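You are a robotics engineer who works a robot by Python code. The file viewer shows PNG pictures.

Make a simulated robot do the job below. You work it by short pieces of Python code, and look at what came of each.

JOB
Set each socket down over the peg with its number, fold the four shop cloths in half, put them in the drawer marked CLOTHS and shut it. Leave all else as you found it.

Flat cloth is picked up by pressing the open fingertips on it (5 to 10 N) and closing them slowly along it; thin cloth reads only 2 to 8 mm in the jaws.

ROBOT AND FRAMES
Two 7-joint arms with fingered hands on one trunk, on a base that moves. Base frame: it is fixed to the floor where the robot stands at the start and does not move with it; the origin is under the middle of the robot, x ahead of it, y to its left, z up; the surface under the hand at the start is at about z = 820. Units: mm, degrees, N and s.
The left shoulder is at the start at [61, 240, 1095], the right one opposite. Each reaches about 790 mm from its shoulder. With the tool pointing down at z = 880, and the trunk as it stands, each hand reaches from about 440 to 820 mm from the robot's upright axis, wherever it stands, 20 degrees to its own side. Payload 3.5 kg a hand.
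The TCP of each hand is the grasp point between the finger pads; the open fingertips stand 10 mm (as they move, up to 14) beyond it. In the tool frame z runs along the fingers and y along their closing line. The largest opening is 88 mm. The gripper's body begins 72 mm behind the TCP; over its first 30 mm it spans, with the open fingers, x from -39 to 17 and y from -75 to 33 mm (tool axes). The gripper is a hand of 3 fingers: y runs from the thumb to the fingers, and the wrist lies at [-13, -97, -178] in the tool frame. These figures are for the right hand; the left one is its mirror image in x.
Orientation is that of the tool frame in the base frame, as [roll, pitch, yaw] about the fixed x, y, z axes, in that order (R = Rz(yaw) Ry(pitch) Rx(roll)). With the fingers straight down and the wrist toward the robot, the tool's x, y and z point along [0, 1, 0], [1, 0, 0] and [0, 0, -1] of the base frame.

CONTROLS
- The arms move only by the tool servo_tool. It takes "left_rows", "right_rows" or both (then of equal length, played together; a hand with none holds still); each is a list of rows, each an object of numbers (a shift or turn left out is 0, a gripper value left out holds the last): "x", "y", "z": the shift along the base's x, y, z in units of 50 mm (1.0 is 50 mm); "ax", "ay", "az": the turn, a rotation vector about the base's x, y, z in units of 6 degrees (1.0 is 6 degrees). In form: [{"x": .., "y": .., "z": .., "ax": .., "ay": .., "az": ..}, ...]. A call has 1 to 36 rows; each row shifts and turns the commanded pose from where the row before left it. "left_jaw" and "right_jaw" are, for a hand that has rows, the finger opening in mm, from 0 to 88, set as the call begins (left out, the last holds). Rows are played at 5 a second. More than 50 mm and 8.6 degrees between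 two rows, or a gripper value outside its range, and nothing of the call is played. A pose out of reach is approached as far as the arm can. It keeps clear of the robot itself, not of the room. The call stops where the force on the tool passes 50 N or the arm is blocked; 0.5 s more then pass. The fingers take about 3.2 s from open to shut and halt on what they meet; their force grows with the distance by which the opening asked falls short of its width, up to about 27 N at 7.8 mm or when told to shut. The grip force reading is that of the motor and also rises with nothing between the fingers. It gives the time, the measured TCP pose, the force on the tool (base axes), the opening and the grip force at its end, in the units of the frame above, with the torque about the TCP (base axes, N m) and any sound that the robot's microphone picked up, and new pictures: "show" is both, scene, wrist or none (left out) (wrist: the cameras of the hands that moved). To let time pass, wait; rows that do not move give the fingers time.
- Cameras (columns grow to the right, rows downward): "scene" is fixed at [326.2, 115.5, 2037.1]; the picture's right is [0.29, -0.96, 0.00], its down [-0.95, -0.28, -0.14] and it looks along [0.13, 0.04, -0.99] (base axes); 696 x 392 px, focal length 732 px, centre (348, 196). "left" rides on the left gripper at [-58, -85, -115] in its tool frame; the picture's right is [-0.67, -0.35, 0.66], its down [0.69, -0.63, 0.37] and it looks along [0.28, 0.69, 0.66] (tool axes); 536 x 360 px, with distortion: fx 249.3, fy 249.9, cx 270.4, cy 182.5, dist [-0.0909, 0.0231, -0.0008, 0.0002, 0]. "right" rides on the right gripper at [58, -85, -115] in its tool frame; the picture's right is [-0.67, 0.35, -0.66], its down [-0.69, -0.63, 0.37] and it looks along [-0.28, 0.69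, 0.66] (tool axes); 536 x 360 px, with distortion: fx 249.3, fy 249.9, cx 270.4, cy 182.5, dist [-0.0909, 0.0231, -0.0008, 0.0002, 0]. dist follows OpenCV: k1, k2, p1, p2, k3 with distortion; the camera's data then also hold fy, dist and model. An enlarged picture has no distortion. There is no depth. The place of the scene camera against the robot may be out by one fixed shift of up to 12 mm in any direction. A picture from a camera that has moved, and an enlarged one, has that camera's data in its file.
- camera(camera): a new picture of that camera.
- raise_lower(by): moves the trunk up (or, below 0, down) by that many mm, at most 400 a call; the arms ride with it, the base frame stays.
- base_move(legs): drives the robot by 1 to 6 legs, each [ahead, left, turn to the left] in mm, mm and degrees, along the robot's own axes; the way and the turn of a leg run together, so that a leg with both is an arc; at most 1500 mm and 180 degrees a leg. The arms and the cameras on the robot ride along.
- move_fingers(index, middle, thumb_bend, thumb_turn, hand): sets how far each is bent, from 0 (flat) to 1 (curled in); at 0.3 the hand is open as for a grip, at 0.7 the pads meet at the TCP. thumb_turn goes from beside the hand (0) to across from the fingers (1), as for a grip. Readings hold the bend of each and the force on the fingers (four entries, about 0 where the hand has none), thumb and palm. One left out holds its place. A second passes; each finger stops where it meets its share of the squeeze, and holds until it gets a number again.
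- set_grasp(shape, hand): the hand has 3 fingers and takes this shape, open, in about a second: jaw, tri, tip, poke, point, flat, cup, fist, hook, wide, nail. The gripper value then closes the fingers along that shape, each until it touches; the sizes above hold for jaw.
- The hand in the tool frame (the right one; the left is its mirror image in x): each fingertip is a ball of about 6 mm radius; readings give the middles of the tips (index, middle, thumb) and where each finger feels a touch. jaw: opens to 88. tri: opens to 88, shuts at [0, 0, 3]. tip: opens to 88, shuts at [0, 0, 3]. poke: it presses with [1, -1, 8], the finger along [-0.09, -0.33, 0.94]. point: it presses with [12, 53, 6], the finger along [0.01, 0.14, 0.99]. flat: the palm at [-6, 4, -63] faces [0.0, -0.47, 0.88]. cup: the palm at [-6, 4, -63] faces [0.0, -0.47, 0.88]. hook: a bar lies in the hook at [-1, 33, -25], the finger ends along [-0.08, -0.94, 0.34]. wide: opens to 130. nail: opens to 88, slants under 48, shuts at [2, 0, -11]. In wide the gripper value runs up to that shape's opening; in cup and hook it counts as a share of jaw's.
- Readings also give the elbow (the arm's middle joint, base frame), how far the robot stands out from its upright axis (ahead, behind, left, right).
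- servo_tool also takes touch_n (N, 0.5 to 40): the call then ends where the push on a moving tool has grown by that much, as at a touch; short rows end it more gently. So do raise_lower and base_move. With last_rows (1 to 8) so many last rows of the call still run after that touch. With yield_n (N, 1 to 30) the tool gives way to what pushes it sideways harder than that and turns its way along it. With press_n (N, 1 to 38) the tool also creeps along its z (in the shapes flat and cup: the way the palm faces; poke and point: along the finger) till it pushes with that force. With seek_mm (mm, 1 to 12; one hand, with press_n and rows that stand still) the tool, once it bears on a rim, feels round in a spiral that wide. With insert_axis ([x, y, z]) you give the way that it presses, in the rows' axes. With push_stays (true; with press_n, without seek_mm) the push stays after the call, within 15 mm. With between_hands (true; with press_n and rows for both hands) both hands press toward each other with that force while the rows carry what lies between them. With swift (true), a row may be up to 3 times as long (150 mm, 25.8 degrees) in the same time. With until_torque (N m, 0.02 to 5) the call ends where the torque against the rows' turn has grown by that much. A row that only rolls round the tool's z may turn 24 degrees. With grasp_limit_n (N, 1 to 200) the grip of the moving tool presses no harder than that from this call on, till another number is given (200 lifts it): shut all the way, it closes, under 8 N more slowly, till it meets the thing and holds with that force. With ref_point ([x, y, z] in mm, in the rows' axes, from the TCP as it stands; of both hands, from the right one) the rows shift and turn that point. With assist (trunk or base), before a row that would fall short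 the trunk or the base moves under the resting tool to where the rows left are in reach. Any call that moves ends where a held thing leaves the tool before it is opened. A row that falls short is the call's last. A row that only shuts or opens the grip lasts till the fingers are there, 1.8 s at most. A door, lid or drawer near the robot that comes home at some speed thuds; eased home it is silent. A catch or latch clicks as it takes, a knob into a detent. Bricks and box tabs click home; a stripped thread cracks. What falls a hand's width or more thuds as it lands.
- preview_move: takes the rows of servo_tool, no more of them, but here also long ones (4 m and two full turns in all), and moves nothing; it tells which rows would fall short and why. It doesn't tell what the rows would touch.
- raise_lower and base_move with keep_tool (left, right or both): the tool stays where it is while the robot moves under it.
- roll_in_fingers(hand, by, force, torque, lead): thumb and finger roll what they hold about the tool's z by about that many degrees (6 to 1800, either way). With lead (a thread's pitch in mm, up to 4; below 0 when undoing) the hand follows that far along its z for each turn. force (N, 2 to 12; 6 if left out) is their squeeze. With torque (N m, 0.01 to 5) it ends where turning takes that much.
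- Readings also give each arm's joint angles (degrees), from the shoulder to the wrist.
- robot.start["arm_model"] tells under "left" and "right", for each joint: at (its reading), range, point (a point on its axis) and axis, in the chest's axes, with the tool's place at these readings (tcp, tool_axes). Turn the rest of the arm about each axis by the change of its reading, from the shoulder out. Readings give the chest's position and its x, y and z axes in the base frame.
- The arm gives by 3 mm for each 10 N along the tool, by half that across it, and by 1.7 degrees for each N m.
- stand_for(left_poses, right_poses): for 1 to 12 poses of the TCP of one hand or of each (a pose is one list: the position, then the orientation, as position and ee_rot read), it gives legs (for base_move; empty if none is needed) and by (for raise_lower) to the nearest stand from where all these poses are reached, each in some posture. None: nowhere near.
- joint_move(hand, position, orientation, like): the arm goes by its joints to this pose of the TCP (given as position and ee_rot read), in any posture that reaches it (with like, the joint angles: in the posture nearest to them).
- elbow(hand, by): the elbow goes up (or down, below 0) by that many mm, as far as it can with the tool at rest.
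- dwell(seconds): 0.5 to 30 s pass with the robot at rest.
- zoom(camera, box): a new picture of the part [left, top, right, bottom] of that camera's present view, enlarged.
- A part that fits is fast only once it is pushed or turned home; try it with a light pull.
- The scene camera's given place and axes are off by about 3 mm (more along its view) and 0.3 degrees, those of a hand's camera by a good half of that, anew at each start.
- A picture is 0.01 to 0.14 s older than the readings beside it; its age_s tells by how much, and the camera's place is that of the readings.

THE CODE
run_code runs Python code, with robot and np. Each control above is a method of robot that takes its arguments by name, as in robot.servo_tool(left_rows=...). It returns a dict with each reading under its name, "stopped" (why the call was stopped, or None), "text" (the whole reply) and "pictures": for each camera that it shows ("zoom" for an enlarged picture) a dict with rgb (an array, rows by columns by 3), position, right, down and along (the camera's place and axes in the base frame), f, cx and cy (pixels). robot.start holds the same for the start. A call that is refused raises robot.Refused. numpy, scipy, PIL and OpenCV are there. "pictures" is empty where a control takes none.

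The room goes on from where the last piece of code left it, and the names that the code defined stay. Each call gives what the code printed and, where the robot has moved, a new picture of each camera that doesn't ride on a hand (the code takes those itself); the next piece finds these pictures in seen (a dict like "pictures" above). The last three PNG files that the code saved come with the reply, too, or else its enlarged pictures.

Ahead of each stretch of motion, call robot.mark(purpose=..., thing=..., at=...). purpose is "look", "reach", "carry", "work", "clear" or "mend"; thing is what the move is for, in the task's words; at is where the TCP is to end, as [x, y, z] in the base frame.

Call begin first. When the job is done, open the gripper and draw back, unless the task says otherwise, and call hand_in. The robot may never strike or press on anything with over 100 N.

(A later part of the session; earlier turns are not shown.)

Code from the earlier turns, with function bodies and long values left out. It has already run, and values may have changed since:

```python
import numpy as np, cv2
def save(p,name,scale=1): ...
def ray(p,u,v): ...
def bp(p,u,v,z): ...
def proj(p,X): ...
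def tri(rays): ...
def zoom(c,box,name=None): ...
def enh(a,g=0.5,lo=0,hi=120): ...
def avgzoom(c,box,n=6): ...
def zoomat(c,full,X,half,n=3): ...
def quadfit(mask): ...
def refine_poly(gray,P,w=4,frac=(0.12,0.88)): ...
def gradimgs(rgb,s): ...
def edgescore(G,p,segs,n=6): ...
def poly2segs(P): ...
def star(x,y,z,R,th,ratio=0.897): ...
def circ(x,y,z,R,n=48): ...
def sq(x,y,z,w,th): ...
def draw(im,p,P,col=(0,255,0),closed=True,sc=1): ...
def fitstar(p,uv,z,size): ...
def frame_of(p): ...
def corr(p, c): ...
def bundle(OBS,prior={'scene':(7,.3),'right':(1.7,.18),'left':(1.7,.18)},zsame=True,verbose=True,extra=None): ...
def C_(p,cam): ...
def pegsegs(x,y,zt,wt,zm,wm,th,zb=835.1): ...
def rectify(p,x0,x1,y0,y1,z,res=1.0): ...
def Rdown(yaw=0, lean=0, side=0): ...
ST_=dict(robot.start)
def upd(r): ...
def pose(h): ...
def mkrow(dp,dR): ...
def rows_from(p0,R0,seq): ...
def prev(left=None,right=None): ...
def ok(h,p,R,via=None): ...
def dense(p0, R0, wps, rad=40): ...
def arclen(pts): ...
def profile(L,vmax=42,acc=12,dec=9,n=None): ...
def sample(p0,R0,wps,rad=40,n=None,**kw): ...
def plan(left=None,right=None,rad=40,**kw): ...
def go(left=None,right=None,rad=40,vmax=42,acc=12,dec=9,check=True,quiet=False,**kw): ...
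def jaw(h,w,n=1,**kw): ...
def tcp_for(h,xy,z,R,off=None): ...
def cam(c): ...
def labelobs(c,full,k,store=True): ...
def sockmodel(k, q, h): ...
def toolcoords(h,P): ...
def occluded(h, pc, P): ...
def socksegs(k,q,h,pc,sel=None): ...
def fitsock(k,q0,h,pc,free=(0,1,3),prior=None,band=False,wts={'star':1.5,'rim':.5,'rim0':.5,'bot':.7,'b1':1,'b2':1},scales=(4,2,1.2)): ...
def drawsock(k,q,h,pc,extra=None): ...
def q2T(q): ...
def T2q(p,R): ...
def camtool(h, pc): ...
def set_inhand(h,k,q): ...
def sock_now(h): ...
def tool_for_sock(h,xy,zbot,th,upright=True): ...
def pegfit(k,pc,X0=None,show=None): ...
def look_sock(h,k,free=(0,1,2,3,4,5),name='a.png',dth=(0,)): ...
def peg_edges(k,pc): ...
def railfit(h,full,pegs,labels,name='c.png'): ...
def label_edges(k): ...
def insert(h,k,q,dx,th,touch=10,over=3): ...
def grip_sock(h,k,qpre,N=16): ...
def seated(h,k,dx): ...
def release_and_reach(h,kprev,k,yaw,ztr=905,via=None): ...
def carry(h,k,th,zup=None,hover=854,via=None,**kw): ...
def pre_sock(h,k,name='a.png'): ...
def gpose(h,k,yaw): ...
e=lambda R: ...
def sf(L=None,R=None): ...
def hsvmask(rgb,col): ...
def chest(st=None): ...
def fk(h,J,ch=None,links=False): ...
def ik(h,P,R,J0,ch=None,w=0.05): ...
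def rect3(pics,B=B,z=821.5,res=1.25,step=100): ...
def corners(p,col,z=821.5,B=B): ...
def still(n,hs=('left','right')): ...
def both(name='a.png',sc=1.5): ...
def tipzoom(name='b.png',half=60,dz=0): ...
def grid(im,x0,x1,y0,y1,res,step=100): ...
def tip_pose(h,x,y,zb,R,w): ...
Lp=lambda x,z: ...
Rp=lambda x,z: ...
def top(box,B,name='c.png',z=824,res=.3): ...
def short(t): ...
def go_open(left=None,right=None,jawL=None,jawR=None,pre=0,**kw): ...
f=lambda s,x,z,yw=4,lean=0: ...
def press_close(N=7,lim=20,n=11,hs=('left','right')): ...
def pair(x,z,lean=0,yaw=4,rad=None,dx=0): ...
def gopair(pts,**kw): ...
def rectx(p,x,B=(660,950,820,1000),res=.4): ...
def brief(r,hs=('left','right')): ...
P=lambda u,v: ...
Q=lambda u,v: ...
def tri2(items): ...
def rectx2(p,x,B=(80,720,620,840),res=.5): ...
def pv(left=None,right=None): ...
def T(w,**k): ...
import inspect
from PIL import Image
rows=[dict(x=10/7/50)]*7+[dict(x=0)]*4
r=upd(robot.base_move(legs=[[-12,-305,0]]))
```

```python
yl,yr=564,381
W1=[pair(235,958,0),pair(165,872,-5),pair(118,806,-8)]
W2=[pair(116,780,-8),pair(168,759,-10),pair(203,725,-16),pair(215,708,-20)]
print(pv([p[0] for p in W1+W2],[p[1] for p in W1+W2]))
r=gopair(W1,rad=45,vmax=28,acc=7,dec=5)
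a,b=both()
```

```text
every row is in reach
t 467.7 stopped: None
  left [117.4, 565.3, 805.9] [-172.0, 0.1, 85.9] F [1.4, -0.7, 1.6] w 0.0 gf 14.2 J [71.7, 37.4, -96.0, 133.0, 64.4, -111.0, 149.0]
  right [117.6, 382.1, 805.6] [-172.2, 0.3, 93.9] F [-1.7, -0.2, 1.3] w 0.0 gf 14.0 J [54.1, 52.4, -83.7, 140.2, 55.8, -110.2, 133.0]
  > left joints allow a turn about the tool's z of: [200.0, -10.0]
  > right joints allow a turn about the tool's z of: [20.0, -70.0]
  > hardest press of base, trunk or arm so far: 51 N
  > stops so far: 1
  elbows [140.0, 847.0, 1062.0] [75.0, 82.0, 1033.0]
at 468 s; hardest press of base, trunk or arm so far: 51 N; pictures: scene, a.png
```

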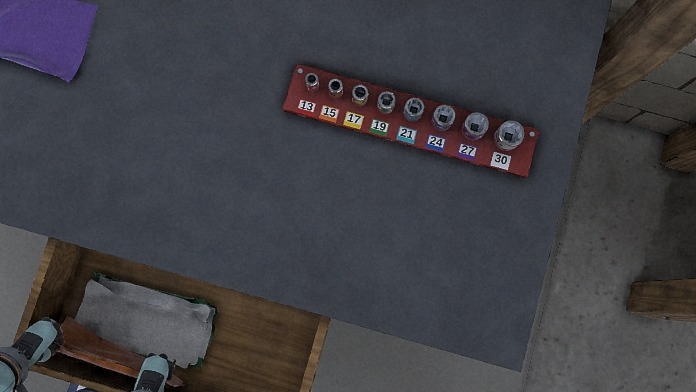

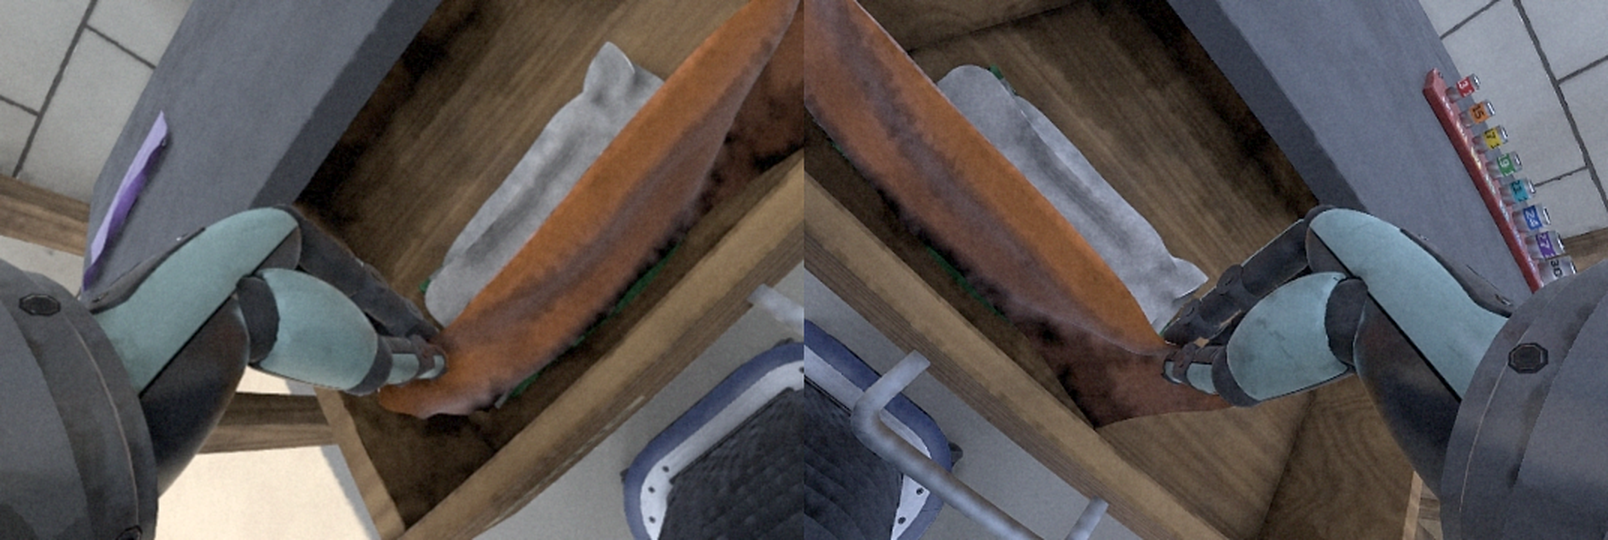

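```python
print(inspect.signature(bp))
for z in (690,700,715,730):
    print(z,np.round(bp(a,438/1.5,415/1.5,z)),np.round(bp(b,(1098-804)/1.5,428/1.5,z)))
z=avgzoom('scene',[0,200,340,392],3)
Image.fromarray(enh(z['rgb'],.7,0,200)).resize((1360,768),Image.LANCZOS).save('s.png')
Image.fromarray(enh(np.hstack([a['rgb'],b['rgb']]),.55,0,200)).resize((1608,540),Image.LANCZOS).save('a.png')
```

```text
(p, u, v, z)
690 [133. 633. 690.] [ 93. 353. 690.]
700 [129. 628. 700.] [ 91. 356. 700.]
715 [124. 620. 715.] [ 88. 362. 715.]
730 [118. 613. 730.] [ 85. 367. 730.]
at 468 s; hardest press of base, trunk or arm so far: 51 N; pictures: s.png, a.png
```

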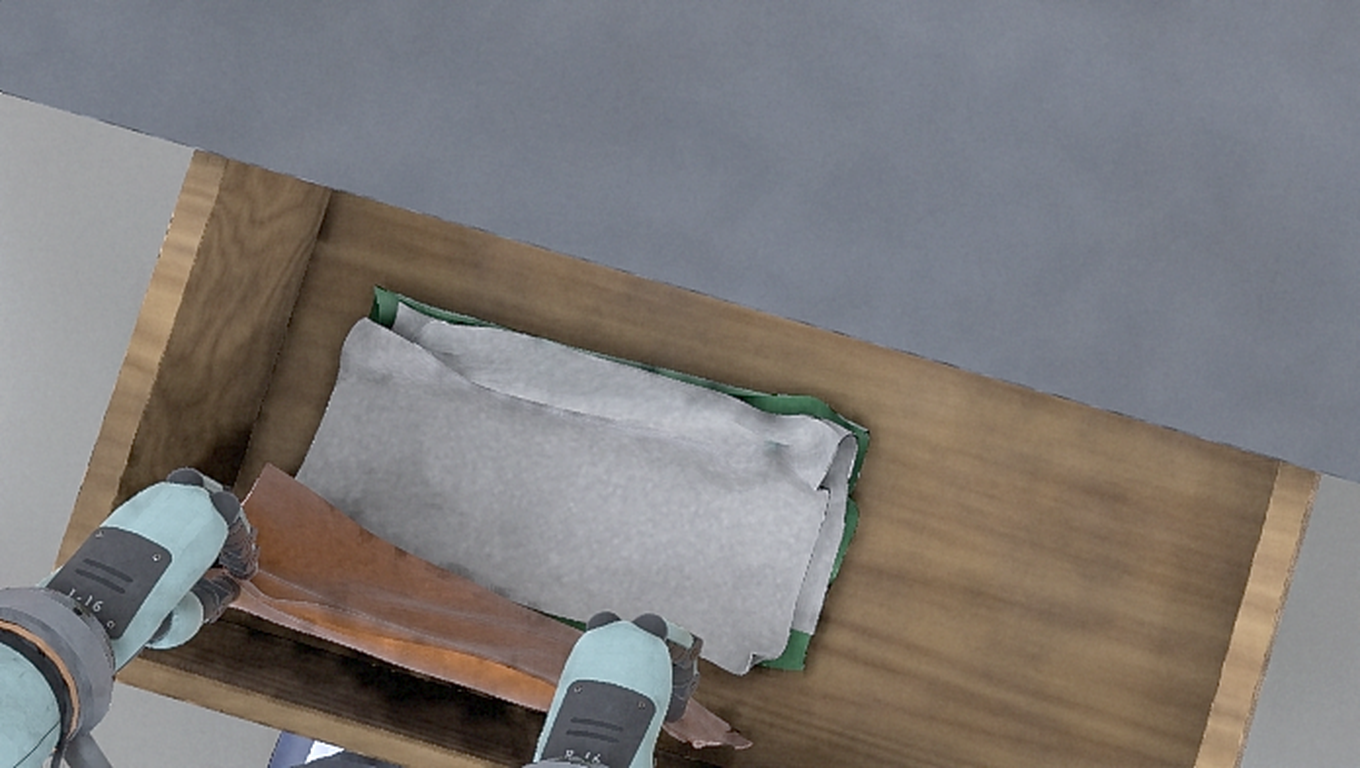

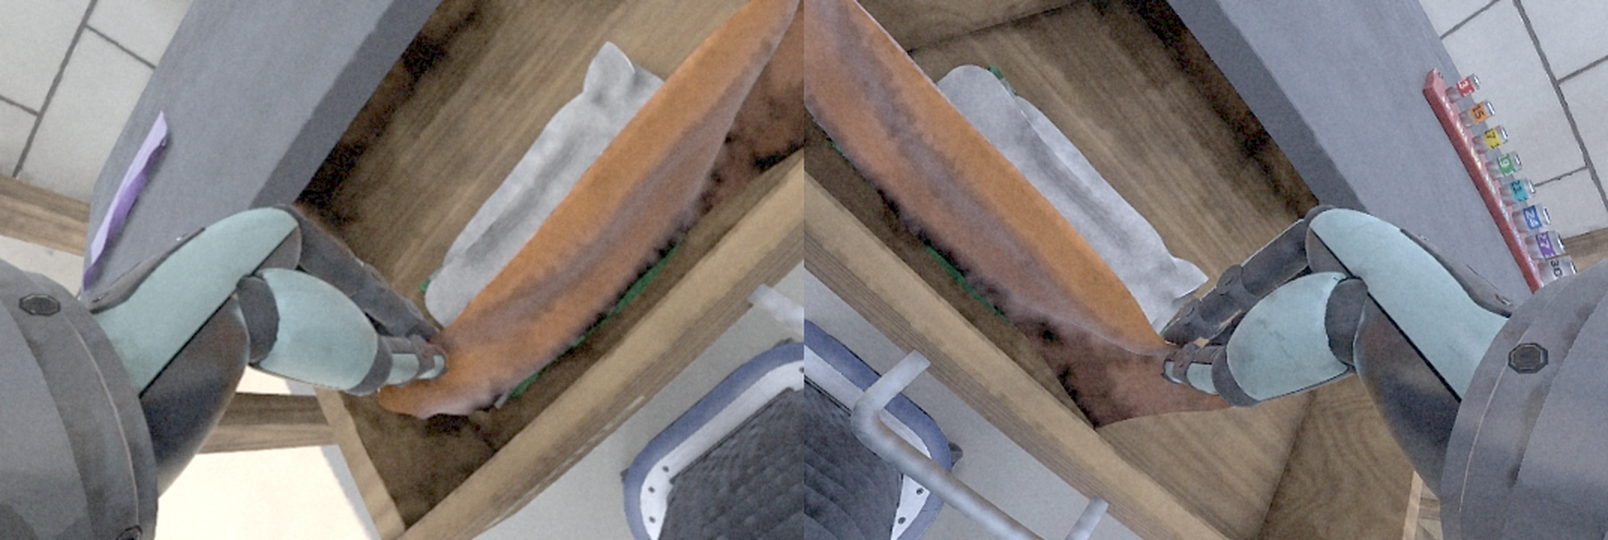

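```python
H,Wd=z['rgb'].shape[:2]; print(H,Wd)
k=Wd/1360
for zz in (840,860,880): print(zz,np.round(bp(z,650*k,612*k,zz)),np.round(bp(z,183*k,468*k,zz)))
print('corner L',[np.round(bp(z,268*k,464*k,zz)) for zz in (685,700)])
print('edge',np.round(bp(z,700*k,290*k,820)),np.round(bp(z,300*k,178*k,820)))
print('white',[np.round(bp(z,u*k,v*k,678)) for u,v in((360,320),(850,435),(745,675),(298,477))])
for x,zz,l in ((215,695,-20),(215,708,-20),(215,708,-15),(220,708,-12),(220,720,-10)):
    R=Rdown(0,l); print(x,zz,l,[np.round(np.array([x,0,zz])+R.apply(p))[[0,2]] for p in ([0,40,-45],[0,48,-60],[0,33,-72],[0,33,-102],[0,10,-130])])
```

```text
392 696
840 [158. 375. 840.] [158. 574. 840.]
860 [160. 371. 860.] [160. 567. 860.]
880 [163. 366. 880.] [163. 559. 880.]
corner L [array([149., 597., 685.]), array([151., 592., 700.])]
edge [285. 401. 820.] [281. 576. 820.]
white [array([222., 581., 678.]), array([237., 347., 678.]), array([120., 360., 678.]), array([146., 585., 678.])]
215 695 -20 [array([268., 724.]), array([281., 735.]), array([271., 751.]), array([281., 780.]), array([269., 814.])]
215 708 -20 [array([268., 737.]), array([281., 748.]), array([271., 764.]), array([281., 793.]), array([269., 827.])]
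215 708 -15 [array([265., 741.]), array([277., 754.]), array([266., 769.]), array([273., 798.]), array([258., 831.])]
220 708 -12 [array([268., 744.]), array([279., 757.]), array([267., 772.]), array([273., 801.]), array([257., 833.])]
220 720 -10 [array([267., 757.]), array([278., 771.]), array([265., 785.]), array([270., 815.]), array([252., 846.])]
at 468 s; hardest press of base, trunk or arm so far: 51 N; pictures: none, as the robot has not moved
```

```python
yl,yr=562,383
Wp=[pair(113,793,-8,dx=19),pair(115,783,-8,dx=18)]
yl,yr=563,381
Wp+=[pair(168,769,-10,dx=6),pair(204,736,-12,dx=1),pair(218,709,-14)]
r=gopair(Wp,rad=20,vmax=14,acc=5,dec=4)
a,b=both()
z=avgzoom('scene',[0,200,340,392],3)
Image.fromarray(enh(z['rgb'],.7,0,200)).resize((1360,768),Image.LANCZOS).save('s.png')
Image.fromarray(enh(np.hstack([a['rgb'],b['rgb']]),.55,0,200)).resize((1608,540),Image.LANCZOS).save('a.png')
```

```text
t 472.2 stopped: None
  left [218.6, 562.7, 708.9] [-166.3, 0.1, 85.9] F [-1.0, 0.4, 2.7] w 0.0 gf 14.2 J [68.9, 33.4, -96.1, 100.0, 56.4, -76.7, 117.9]
  right [218.0, 380.9, 707.8] [-165.8, -0.3, 94.0] F [-3.2, -0.5, 1.4] w 0.0 gf 14.3 J [55.7, 45.9, -83.6, 106.4, 52.2, -77.0, 105.7]
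  > left joints allow a turn about the tool's z of: [50.0, -50.0]
  > right joints allow a turn about the tool's z of: [60.0, -40.0]
  > hardest press of base, trunk or arm so far: 51 N
  > stops so far: 1
  elbows [137.0, 832.0, 1041.0] [90.0, 111.0, 1020.0]
at 473 s; hardest press of base, trunk or arm so far: 51 N; pictures: scene, s.png, a.png
```

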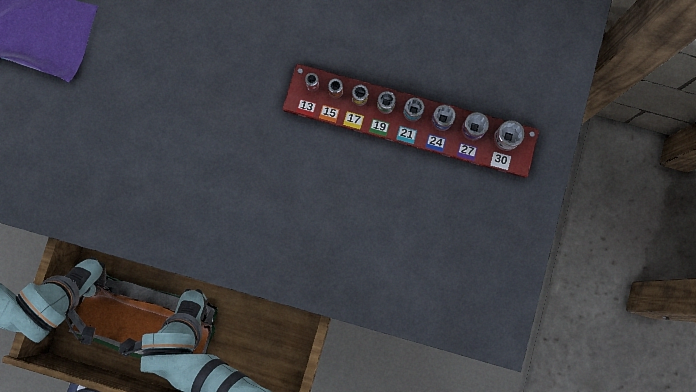

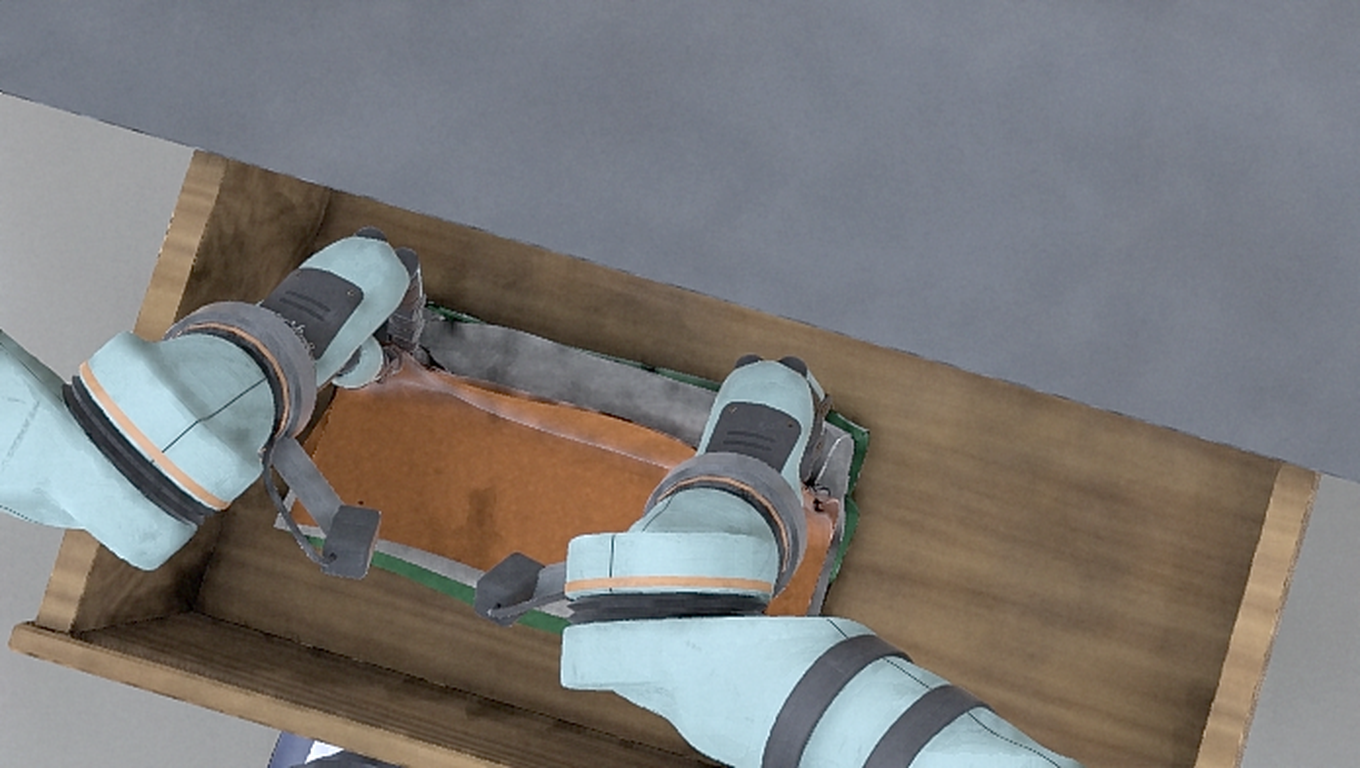

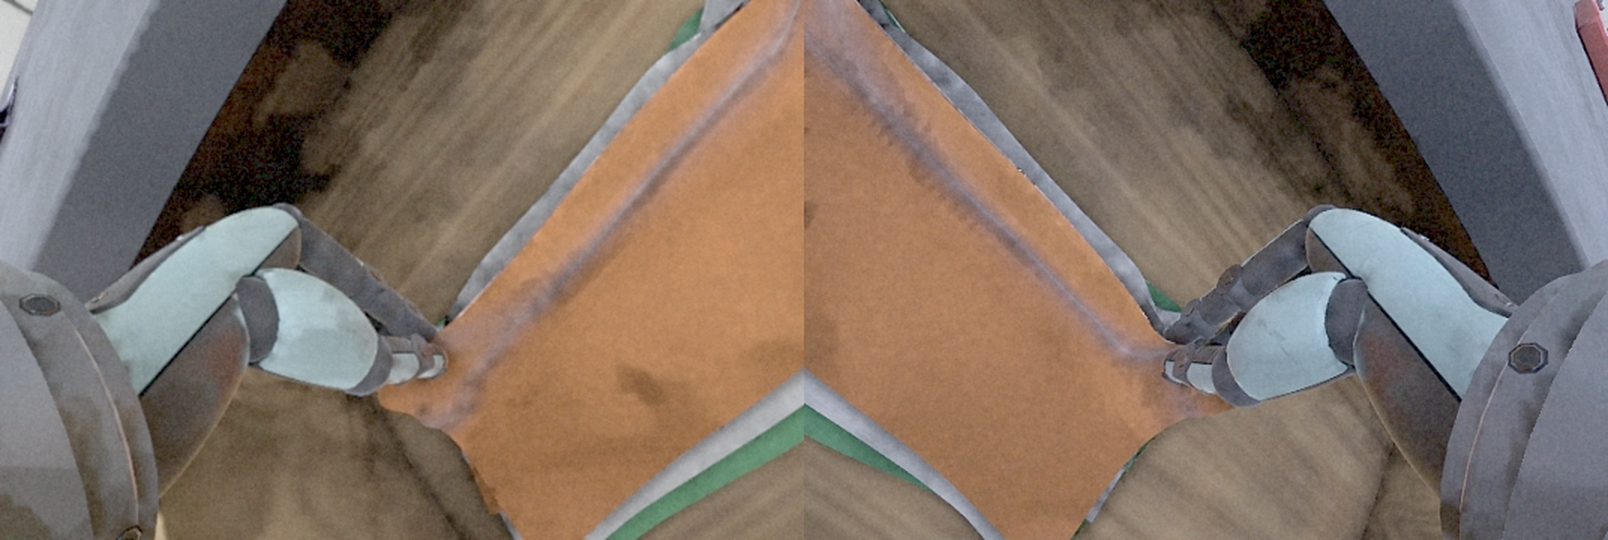

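```python
robot.mark(purpose='clear',thing='orange shop cloth',at=[200,472,835])
rows=[dict(x=5/7/50,z=2/7/50)]*7
r=upd(robot.servo_tool(left_rows=rows,right_rows=rows,left_jaw=40,right_jaw=40)); brief(r)
r=gopair([pair(222,737,-9),pair(202,782,-3),pair(202,835,0)],rad=20,vmax=22,acc=5,dec=7)
a,b=both()
z=avgzoom('scene',[0,200,340,392],3)
Image.fromarray(enh(z['rgb'],.7,0,200)).resize((1360,768),Image.LANCZOS).save('s.png')
Image.fromarray(enh(np.hstack([a['rgb'],b['rgb']]),.55,0,200)).resize((1608,540),Image.LANCZOS).save('a.png')
```

```text
t 475.0 stopped: None
  left [222.7, 562.4, 711.3] [-166.3, 0.1, 85.9] F [-1.4, -1.4, 1.0] w 39.6 gf 0.0 J [69.3, 33.4, -95.8, 99.7, 57.0, -76.5, 117.3]
  right [222.8, 381.0, 710.2] [-165.8, -0.3, 94.0] F [-2.0, 0.1, 1.6] w 39.3 gf 0.1 J [56.2, 45.9, -83.4, 105.9, 53.0, -76.8, 105.1]
  > left joints allow a turn about the tool's z of: [50.0, -50.0]
  > right joints allow a turn about the tool's z of: [60.0, -40.0]
  > hardest press of base, trunk or arm so far: 51 N
  > stops so far: 1
  elbows [138.0, 832.0, 1043.0] [92.0, 112.0, 1022.0]
t 477.5 stopped: None
  left [202.8, 562.8, 835.0] [180.0, 0.0, 86.3] F [-0.3, -0.5, 0.6] w 39.6 gf 0.0 J [76.2, 40.8, -91.6, 125.9, 60.2, -103.3, 138.8]
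  right [201.9, 380.6, 833.3] [-179.8, 0.0, 94.0] F [-1.2, 0.5, 0.7] w 39.3 gf 0.1 J [59.8, 55.2, -79.0, 132.9, 52.9, -99.7, 123.5]
  > left joints allow a turn about the tool's z of: [200.0, -20.0]
  > right joints allow a turn about the tool's z of: [30.0, -60.0]
  > hardest press of base, trunk or arm so far: 51 N
  > stops so far: 1
  elbows [147.0, 855.0, 1093.0] [88.0, 79.0, 1065.0]
at 477 s; hardest press of base, trunk or arm so far: 51 N; pictures: scene, s.png, a.png
```

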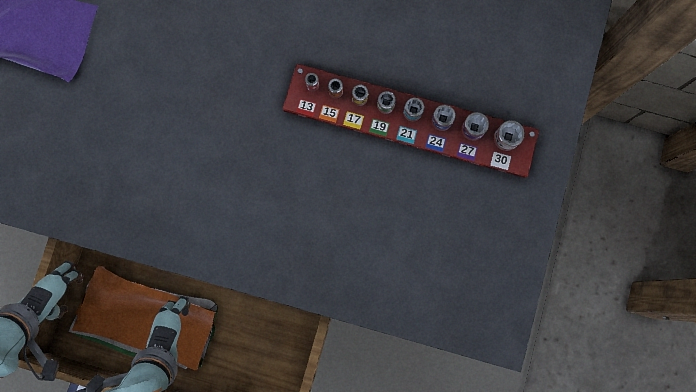

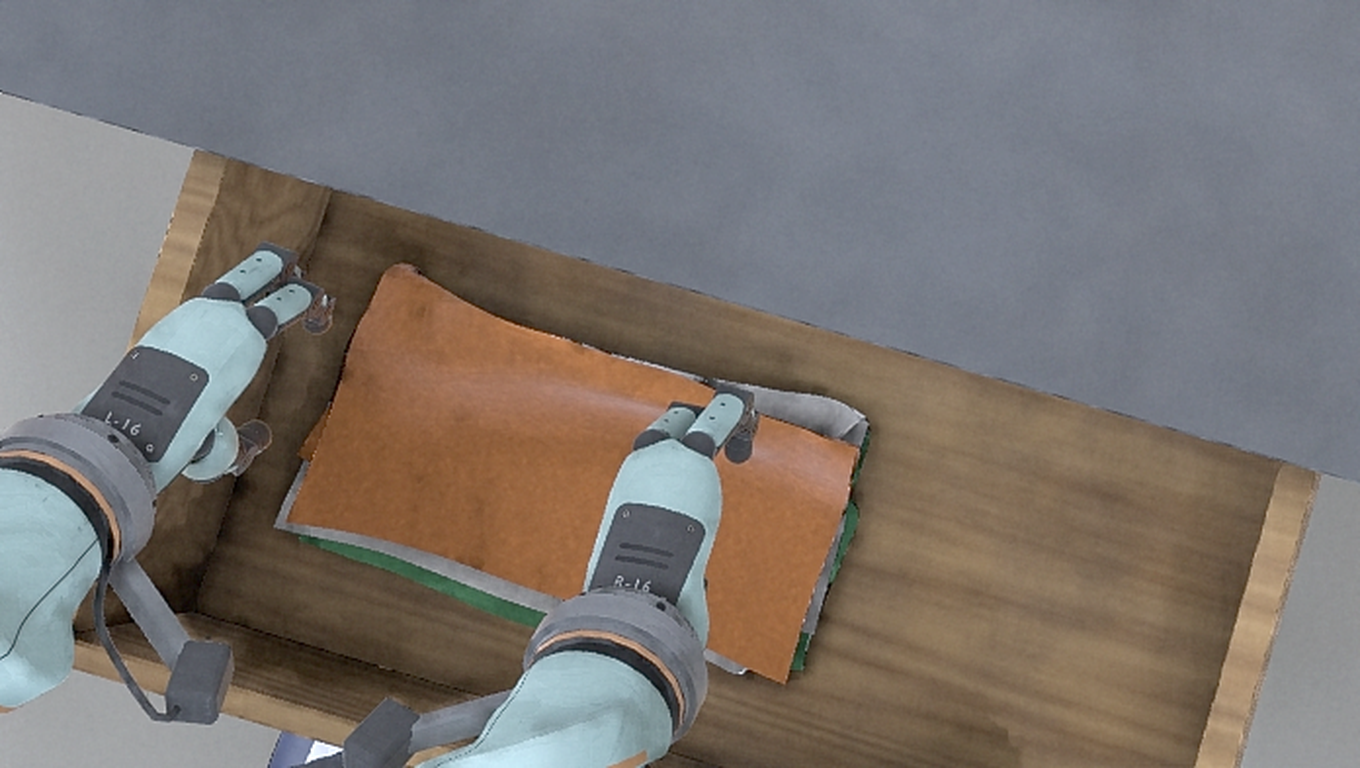

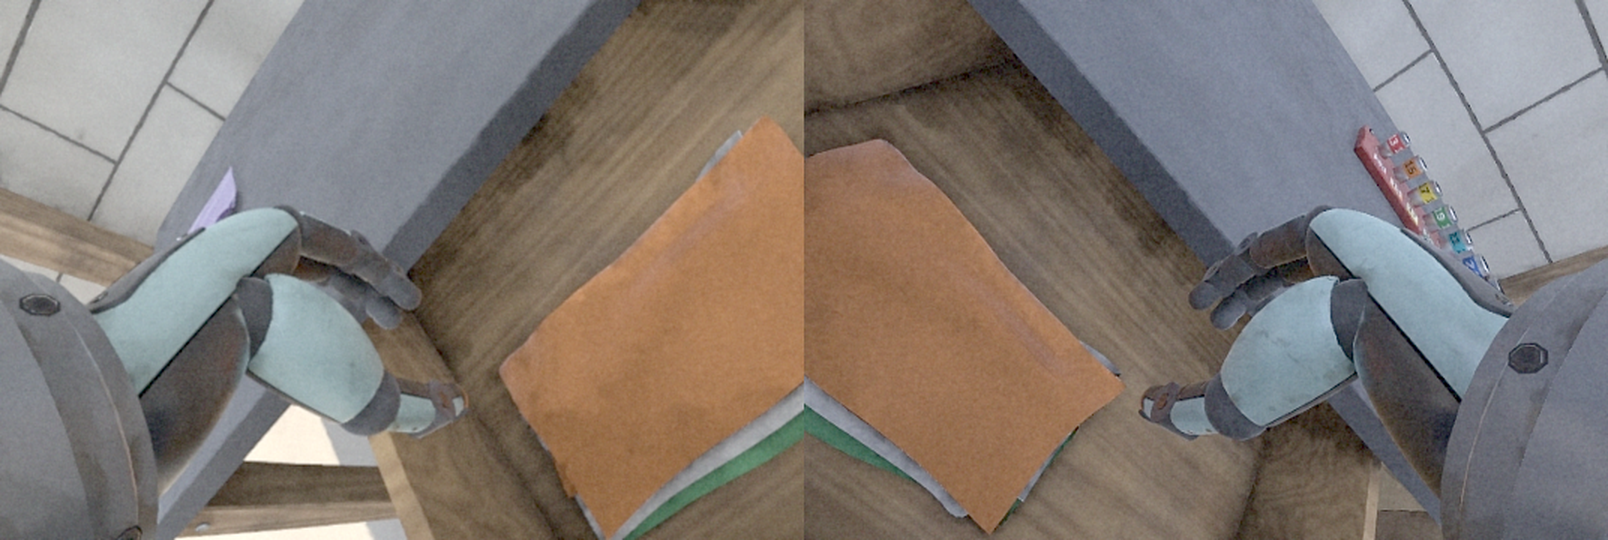

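```python
z1=avgzoom('scene',[55,255,165,345],4); z2=avgzoom('scene',[150,285,250,385],4)
i1=Image.fromarray(enh(z1['rgb'],.7,0,200)); i2=Image.fromarray(enh(z2['rgb'],.7,0,200)); print(i1.size,i2.size)
o=Image.new('RGB',(1500,700)); o.paste(i1.resize((int(i1.width*700/i1.height),700),Image.LANCZOS),(0,0)); o.paste(i2.resize((int(i2.width*700/i2.height),700),Image.LANCZOS),(850,0)); o.save('s.png')
k=696/1360
print([np.round(bp(z,u*k,v*k,690)) for u,v in((290,524),(298,457),(400,265),(858,447),(787,683))])
zl=avgzoom('left',[310,200,490,360],3); zr=avgzoom('right',[60,200,240,360],3)
Image.fromarray(enh(np.hstack([zl['rgb'],zr['rgb']]),.6,0,200)).resize((1500,666),Image.LANCZOS).save('a.png')
```

```text
(696, 392) (696, 392)
[array([127., 577., 690.]), array([156., 583., 690.]), array([252., 568., 690.]), array([234., 340., 690.]), array([124., 338., 690.])]
at 477 s; hardest press of base, trunk or arm so far: 51 N; pictures: s.png, a.png
```

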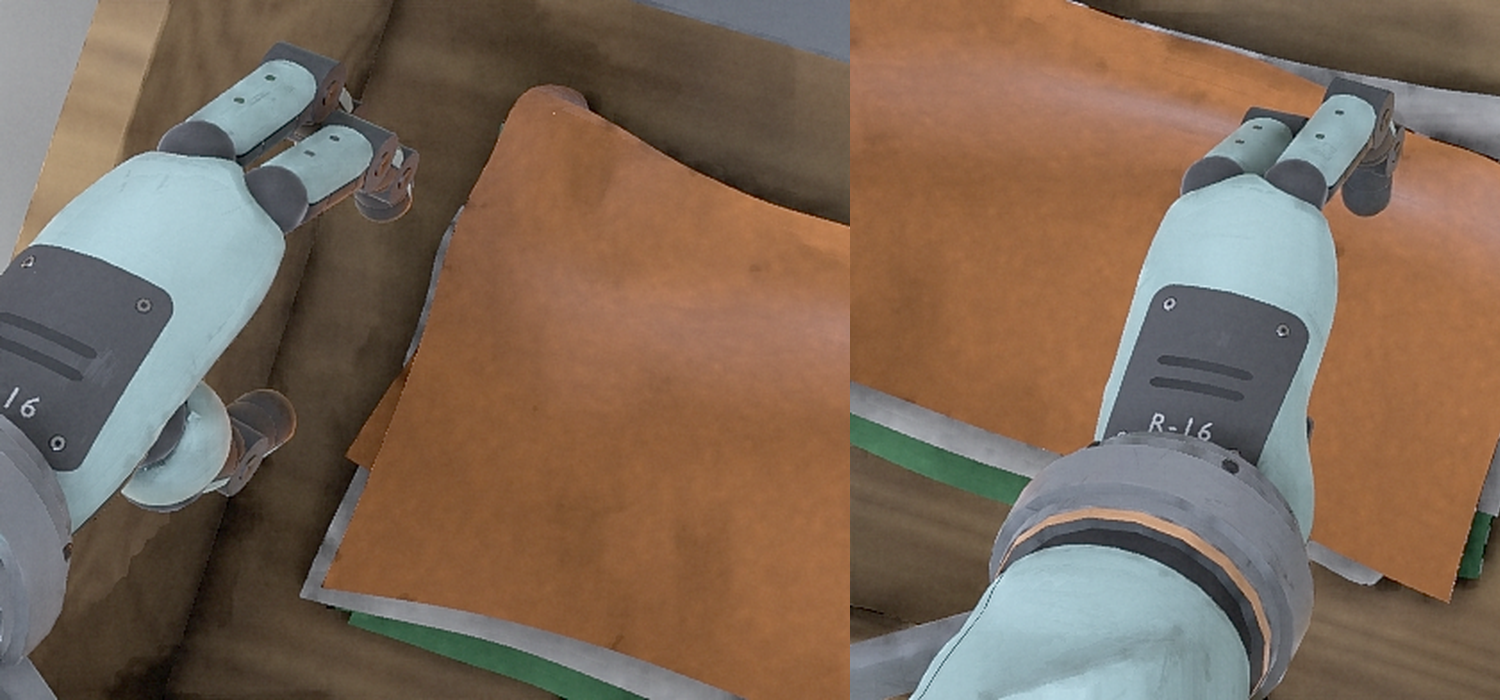

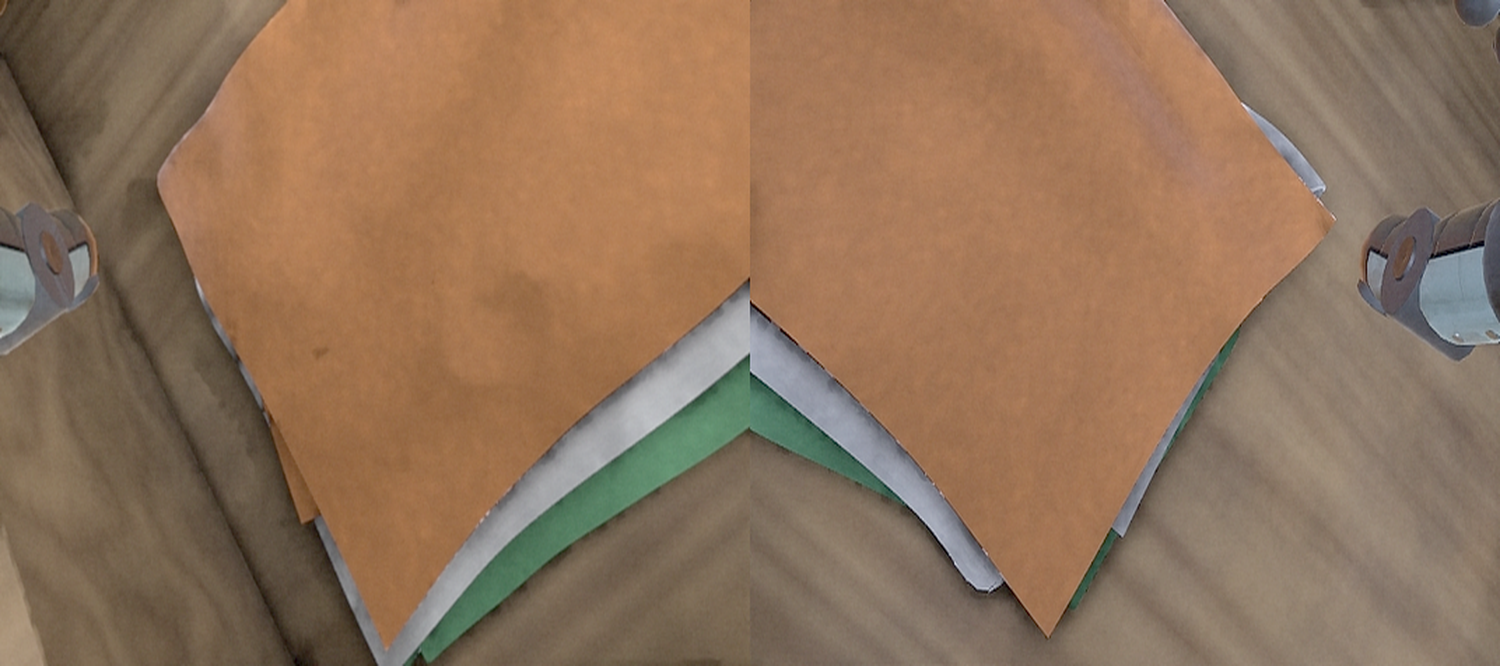

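```python
robot.mark(purpose='reach',thing='purple shop cloth',at=[562,808,833])
p1=pair(208,875,0)
yl,yr=600,418
r=gopair([p1,pair(430,905,4)],rad=40,vmax=36,acc=9,dec=9)
r=upd(robot.base_move(legs=[[35,300,0]])); brief(r); print(r['robot x, y, heading'])
a,b=both()
im=rect3([a,b],B=(500,720,660,970),z=823,res=0.4,step=50)
Image.fromarray(im).save('r.png')
```

```text
t 480.5 stopped: None
  left [430.3, 600.5, 904.5] [176.4, -0.1, 85.8] F [-0.7, -0.9, 1.9] w 39.6 gf 0.1 J [84.6, 42.6, -81.1, 86.2, 66.4, -69.5, 90.9]
  right [430.2, 418.4, 904.8] [175.9, 0.1, 93.9] F [-1.4, -0.7, 0.8] w 39.3 gf 0.1 J [76.6, 41.0, -69.3, 86.9, 63.2, -77.3, 88.4]
  > left joints allow a turn about the tool's z of: [100.0, -90.0]
  > right joints allow a turn about the tool's z of: [80.0, -100.0]
  > hardest press of base, trunk or arm so far: 51 N
  > stops so far: 1
  elbows [158.0, 850.0, 1142.0] [154.0, 164.0, 1106.0]
t 483.0 stopped: None
  left [463.0, 904.1, 903.9] [176.4, 0.0, 85.9] F [-1.6, -1.0, 1.5] w 39.6 gf 0.1 J [84.5, 42.7, -81.2, 86.4, 66.3, -69.6, 91.1]
  right [463.3, 720.8, 904.4] [176.0, 0.2, 94.0] F [-1.8, -0.1, 1.4] w 39.3 gf 0.0 J [76.5, 41.1, -69.3, 87.0, 63.2, -77.3, 88.4]
  > hardest press of base, trunk or arm so far: 51 N
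  > stops so far: 1
  elbows [191.0, 1152.0, 1142.0] [188.0, 465.0, 1106.0]
[-161.1, 810.5, 0.4]
at 483 s; hardest press of base, trunk or arm so far: 51 N; pictures: scene, a.png, r.png
```

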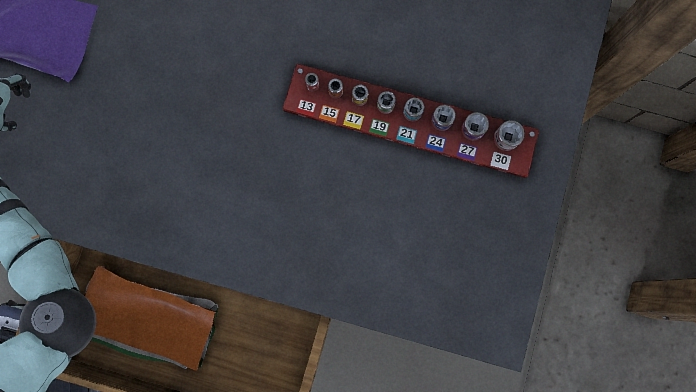

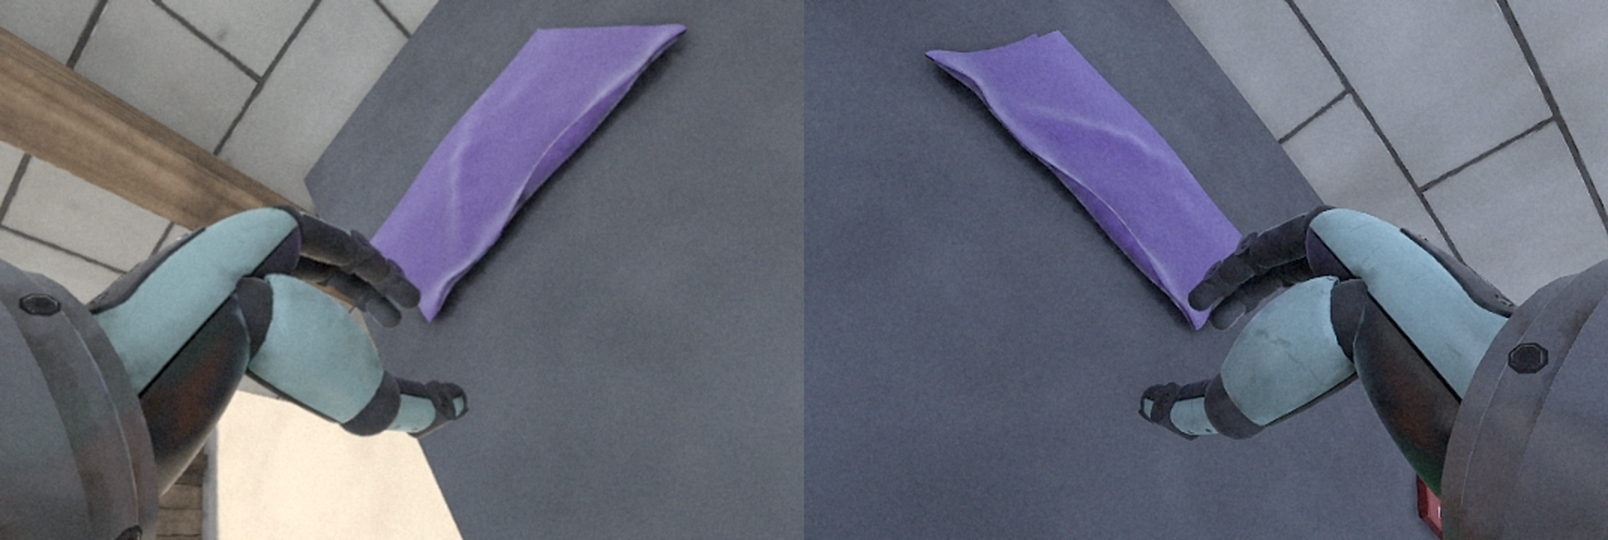

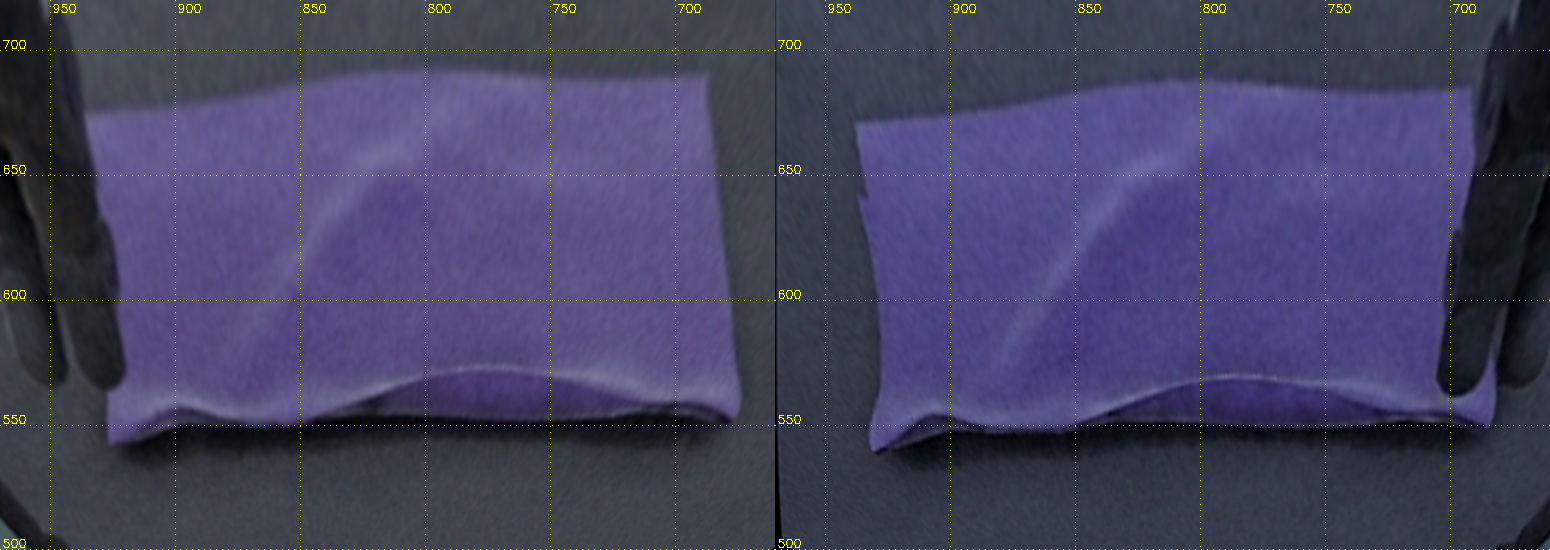

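```python
yl,yr=898,714
Wp=[pair(556,872,5,dx=1.5),pair(562,833.3,5,dx=1.5)]
print(pv([p[0] for p in Wp]+[pair(573,833.3,5,dx=1.5)[0],pair(573,865,5,dx=1.5)[0]],[p[1] for p in Wp]+[pair(573,833.3,5,dx=1.5)[1],pair(573,865,5,dx=1.5)[1]]))
r=gopair(Wp,rad=25,vmax=25,acc=8,dec=5,left_jaw=47,right_jaw=47)
a,b=both()
```

```text
every row is in reach
t 485.2 stopped: None
  left [561.3, 896.3, 833.9] [175.2, -0.1, 85.9] F [0.0, 1.2, 3.2] w 46.5 gf 0.0 J [81.4, 19.1, -78.6, 36.2, 68.3, -46.1, 58.1]
  right [564.1, 713.1, 832.6] [175.1, -0.3, 94.1] F [-1.4, 0.4, 3.7] w 46.2 gf 0.1 J [77.6, 20.4, -68.4, 37.7, 61.8, -48.9, 55.8]
  > left joints allow a turn about the tool's z of: [10.0, -20.0]
  > right joints allow a turn about the tool's z of: [20.0, -10.0]
  > hardest press of base, trunk or arm so far: 51 N
  > stops so far: 1
  elbows [201.0, 1040.0, 1087.0] [200.0, 568.0, 1075.0]
at 485 s; hardest press of base, trunk or arm so far: 51 N; pictures: scene, a.png
```

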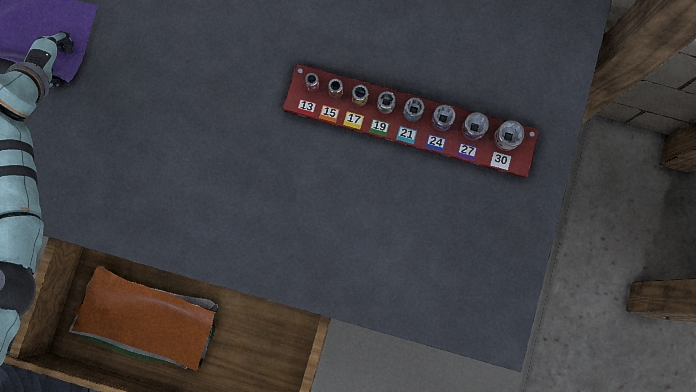

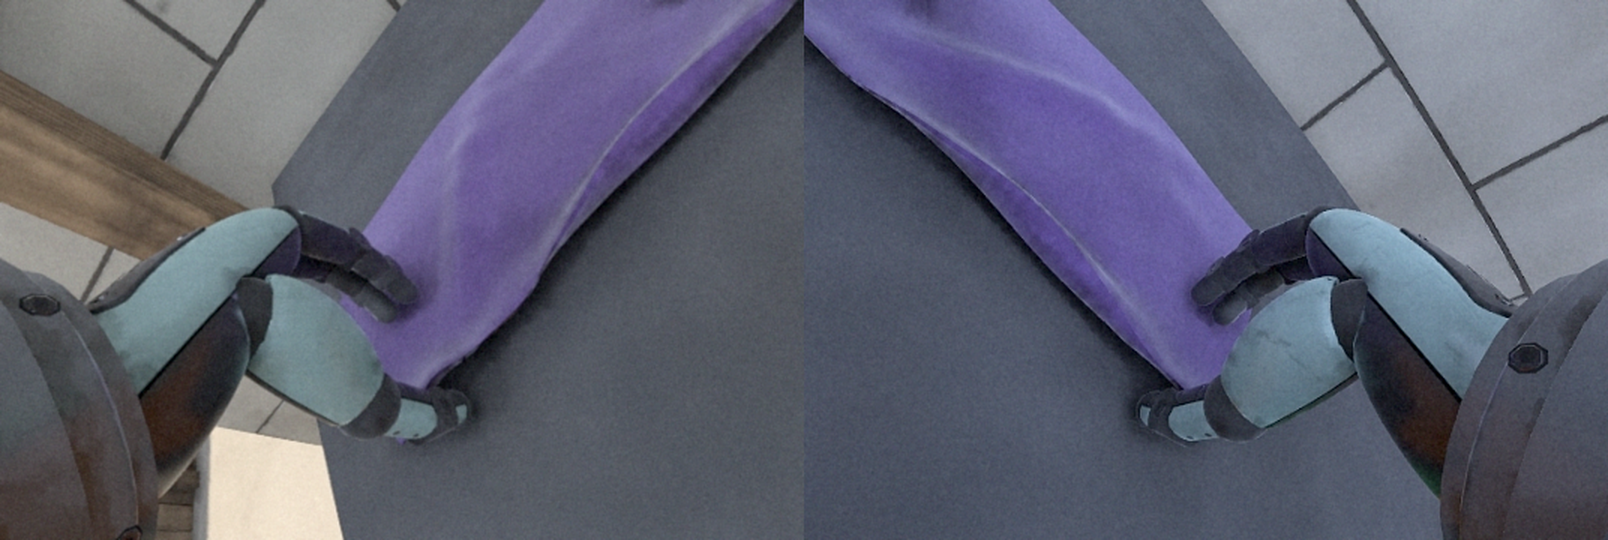

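```python
rows=[dict(x=9/7/50)]*7+[dict(x=0)]*4
r=upd(robot.servo_tool(left_rows=rows,right_rows=rows,left_jaw=0,right_jaw=0,grasp_limit_n=14)); brief(r)
robot.mark(purpose='carry',thing='purple shop cloth',at=[220,468,722])
r=gopair([pair(570,862,5,dx=1.5)],vmax=14,acc=5,dec=8)
a,b=both()
```

```text
t 488.5 stopped: None
  left [571.1, 895.7, 834.3] [175.2, -0.2, 85.9] F [-2.5, 0.1, 5.0] w 0.0 gf 14.0 J [82.2, 14.0, -76.4, 25.2, 72.2, -43.5, 48.7]
  right [572.3, 713.5, 832.5] [175.1, -0.3, 94.1] F [-2.0, 1.0, 0.2] w 0.0 gf 14.0 J [78.9, 16.8, -67.3, 29.6, 64.2, -46.1, 49.5]
  > left joints allow a turn about the tool's z of: [10.0, -10.0]
  > right joints allow a turn about the tool's z of: [20.0, -10.0]
  > hardest press of base, trunk or arm so far: 51 N
  > stops so far: 1
  elbows [198.0, 1013.0, 1085.0] [200.0, 588.0, 1077.0]
t 490.4 stopped: None
  left [566.5, 898.8, 861.1] [174.9, 0.3, 85.9] F [-0.6, 0.6, -0.2] w 0.0 gf 14.1 J [83.0, 21.8, -76.7, 39.7, 69.4, -49.4, 58.5]
  right [571.7, 713.5, 860.3] [175.1, 0.2, 94.1] F [-1.6, -0.1, 1.2] w 0.0 gf 13.8 J [79.8, 21.2, -66.6, 38.3, 63.7, -52.5, 55.0]
  > left joints allow a turn about the tool's z of: [10.0, -30.0]
  > right joints allow a turn about the tool's z of: [30.0, -20.0]
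  > hardest press of base, trunk or arm so far: 51 N
  > stops so far: 1
  elbows [204.0, 1051.0, 1100.0] [204.0, 568.0, 1088.0]
at 490 s; hardest press of base, trunk or arm so far: 51 N; pictures: scene, a.png
```

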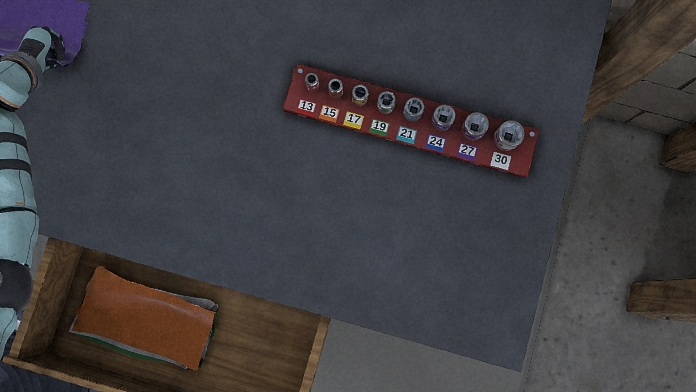

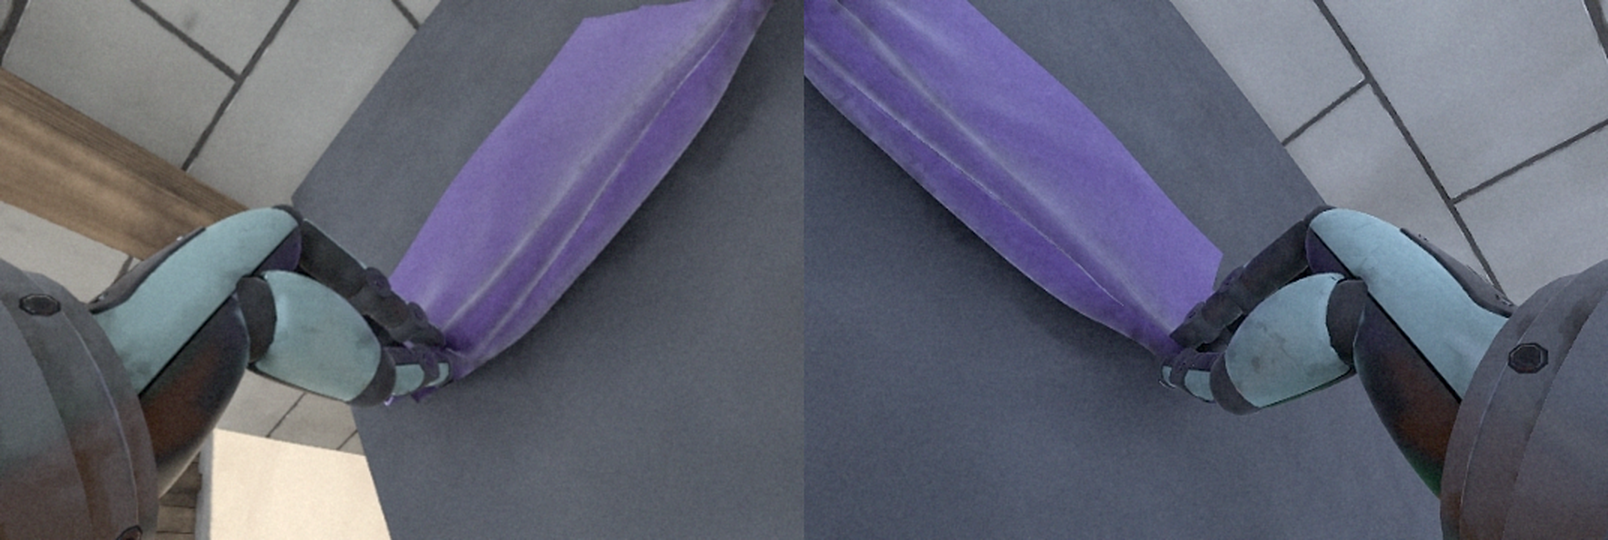

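```python
r=gopair([pair(545,925,4,dx=1),pair(490,962,1),pair(410,962,0)],rad=35,vmax=24,acc=6,dec=6)
a,b=both()
```

```text
t 494.2 stopped: None
  left [410.3, 898.0, 962.7] [179.9, -0.4, 86.3] F [0.0, -1.4, 2.2] w 0.0 gf 14.4 J [91.1, 49.0, -80.2, 100.4, 78.8, -81.7, 98.9]
  right [410.2, 714.5, 961.9] [179.7, 0.1, 93.9] F [-0.7, 0.1, 0.6] w 0.0 gf 14.4 J [81.7, 48.7, -68.3, 101.6, 77.1, -89.7, 96.8]
  > left joints allow a turn about the tool's z of: [130.0, -90.0]
  > right joints allow a turn about the tool's z of: [100.0, -140.0]
  > hardest press of base, trunk or arm so far: 51 N
  > stops so far: 1
  elbows [184.0, 1171.0, 1185.0] [182.0, 438.0, 1146.0]
at 494 s; hardest press of base, trunk or arm so far: 51 N; pictures: scene, a.png
```

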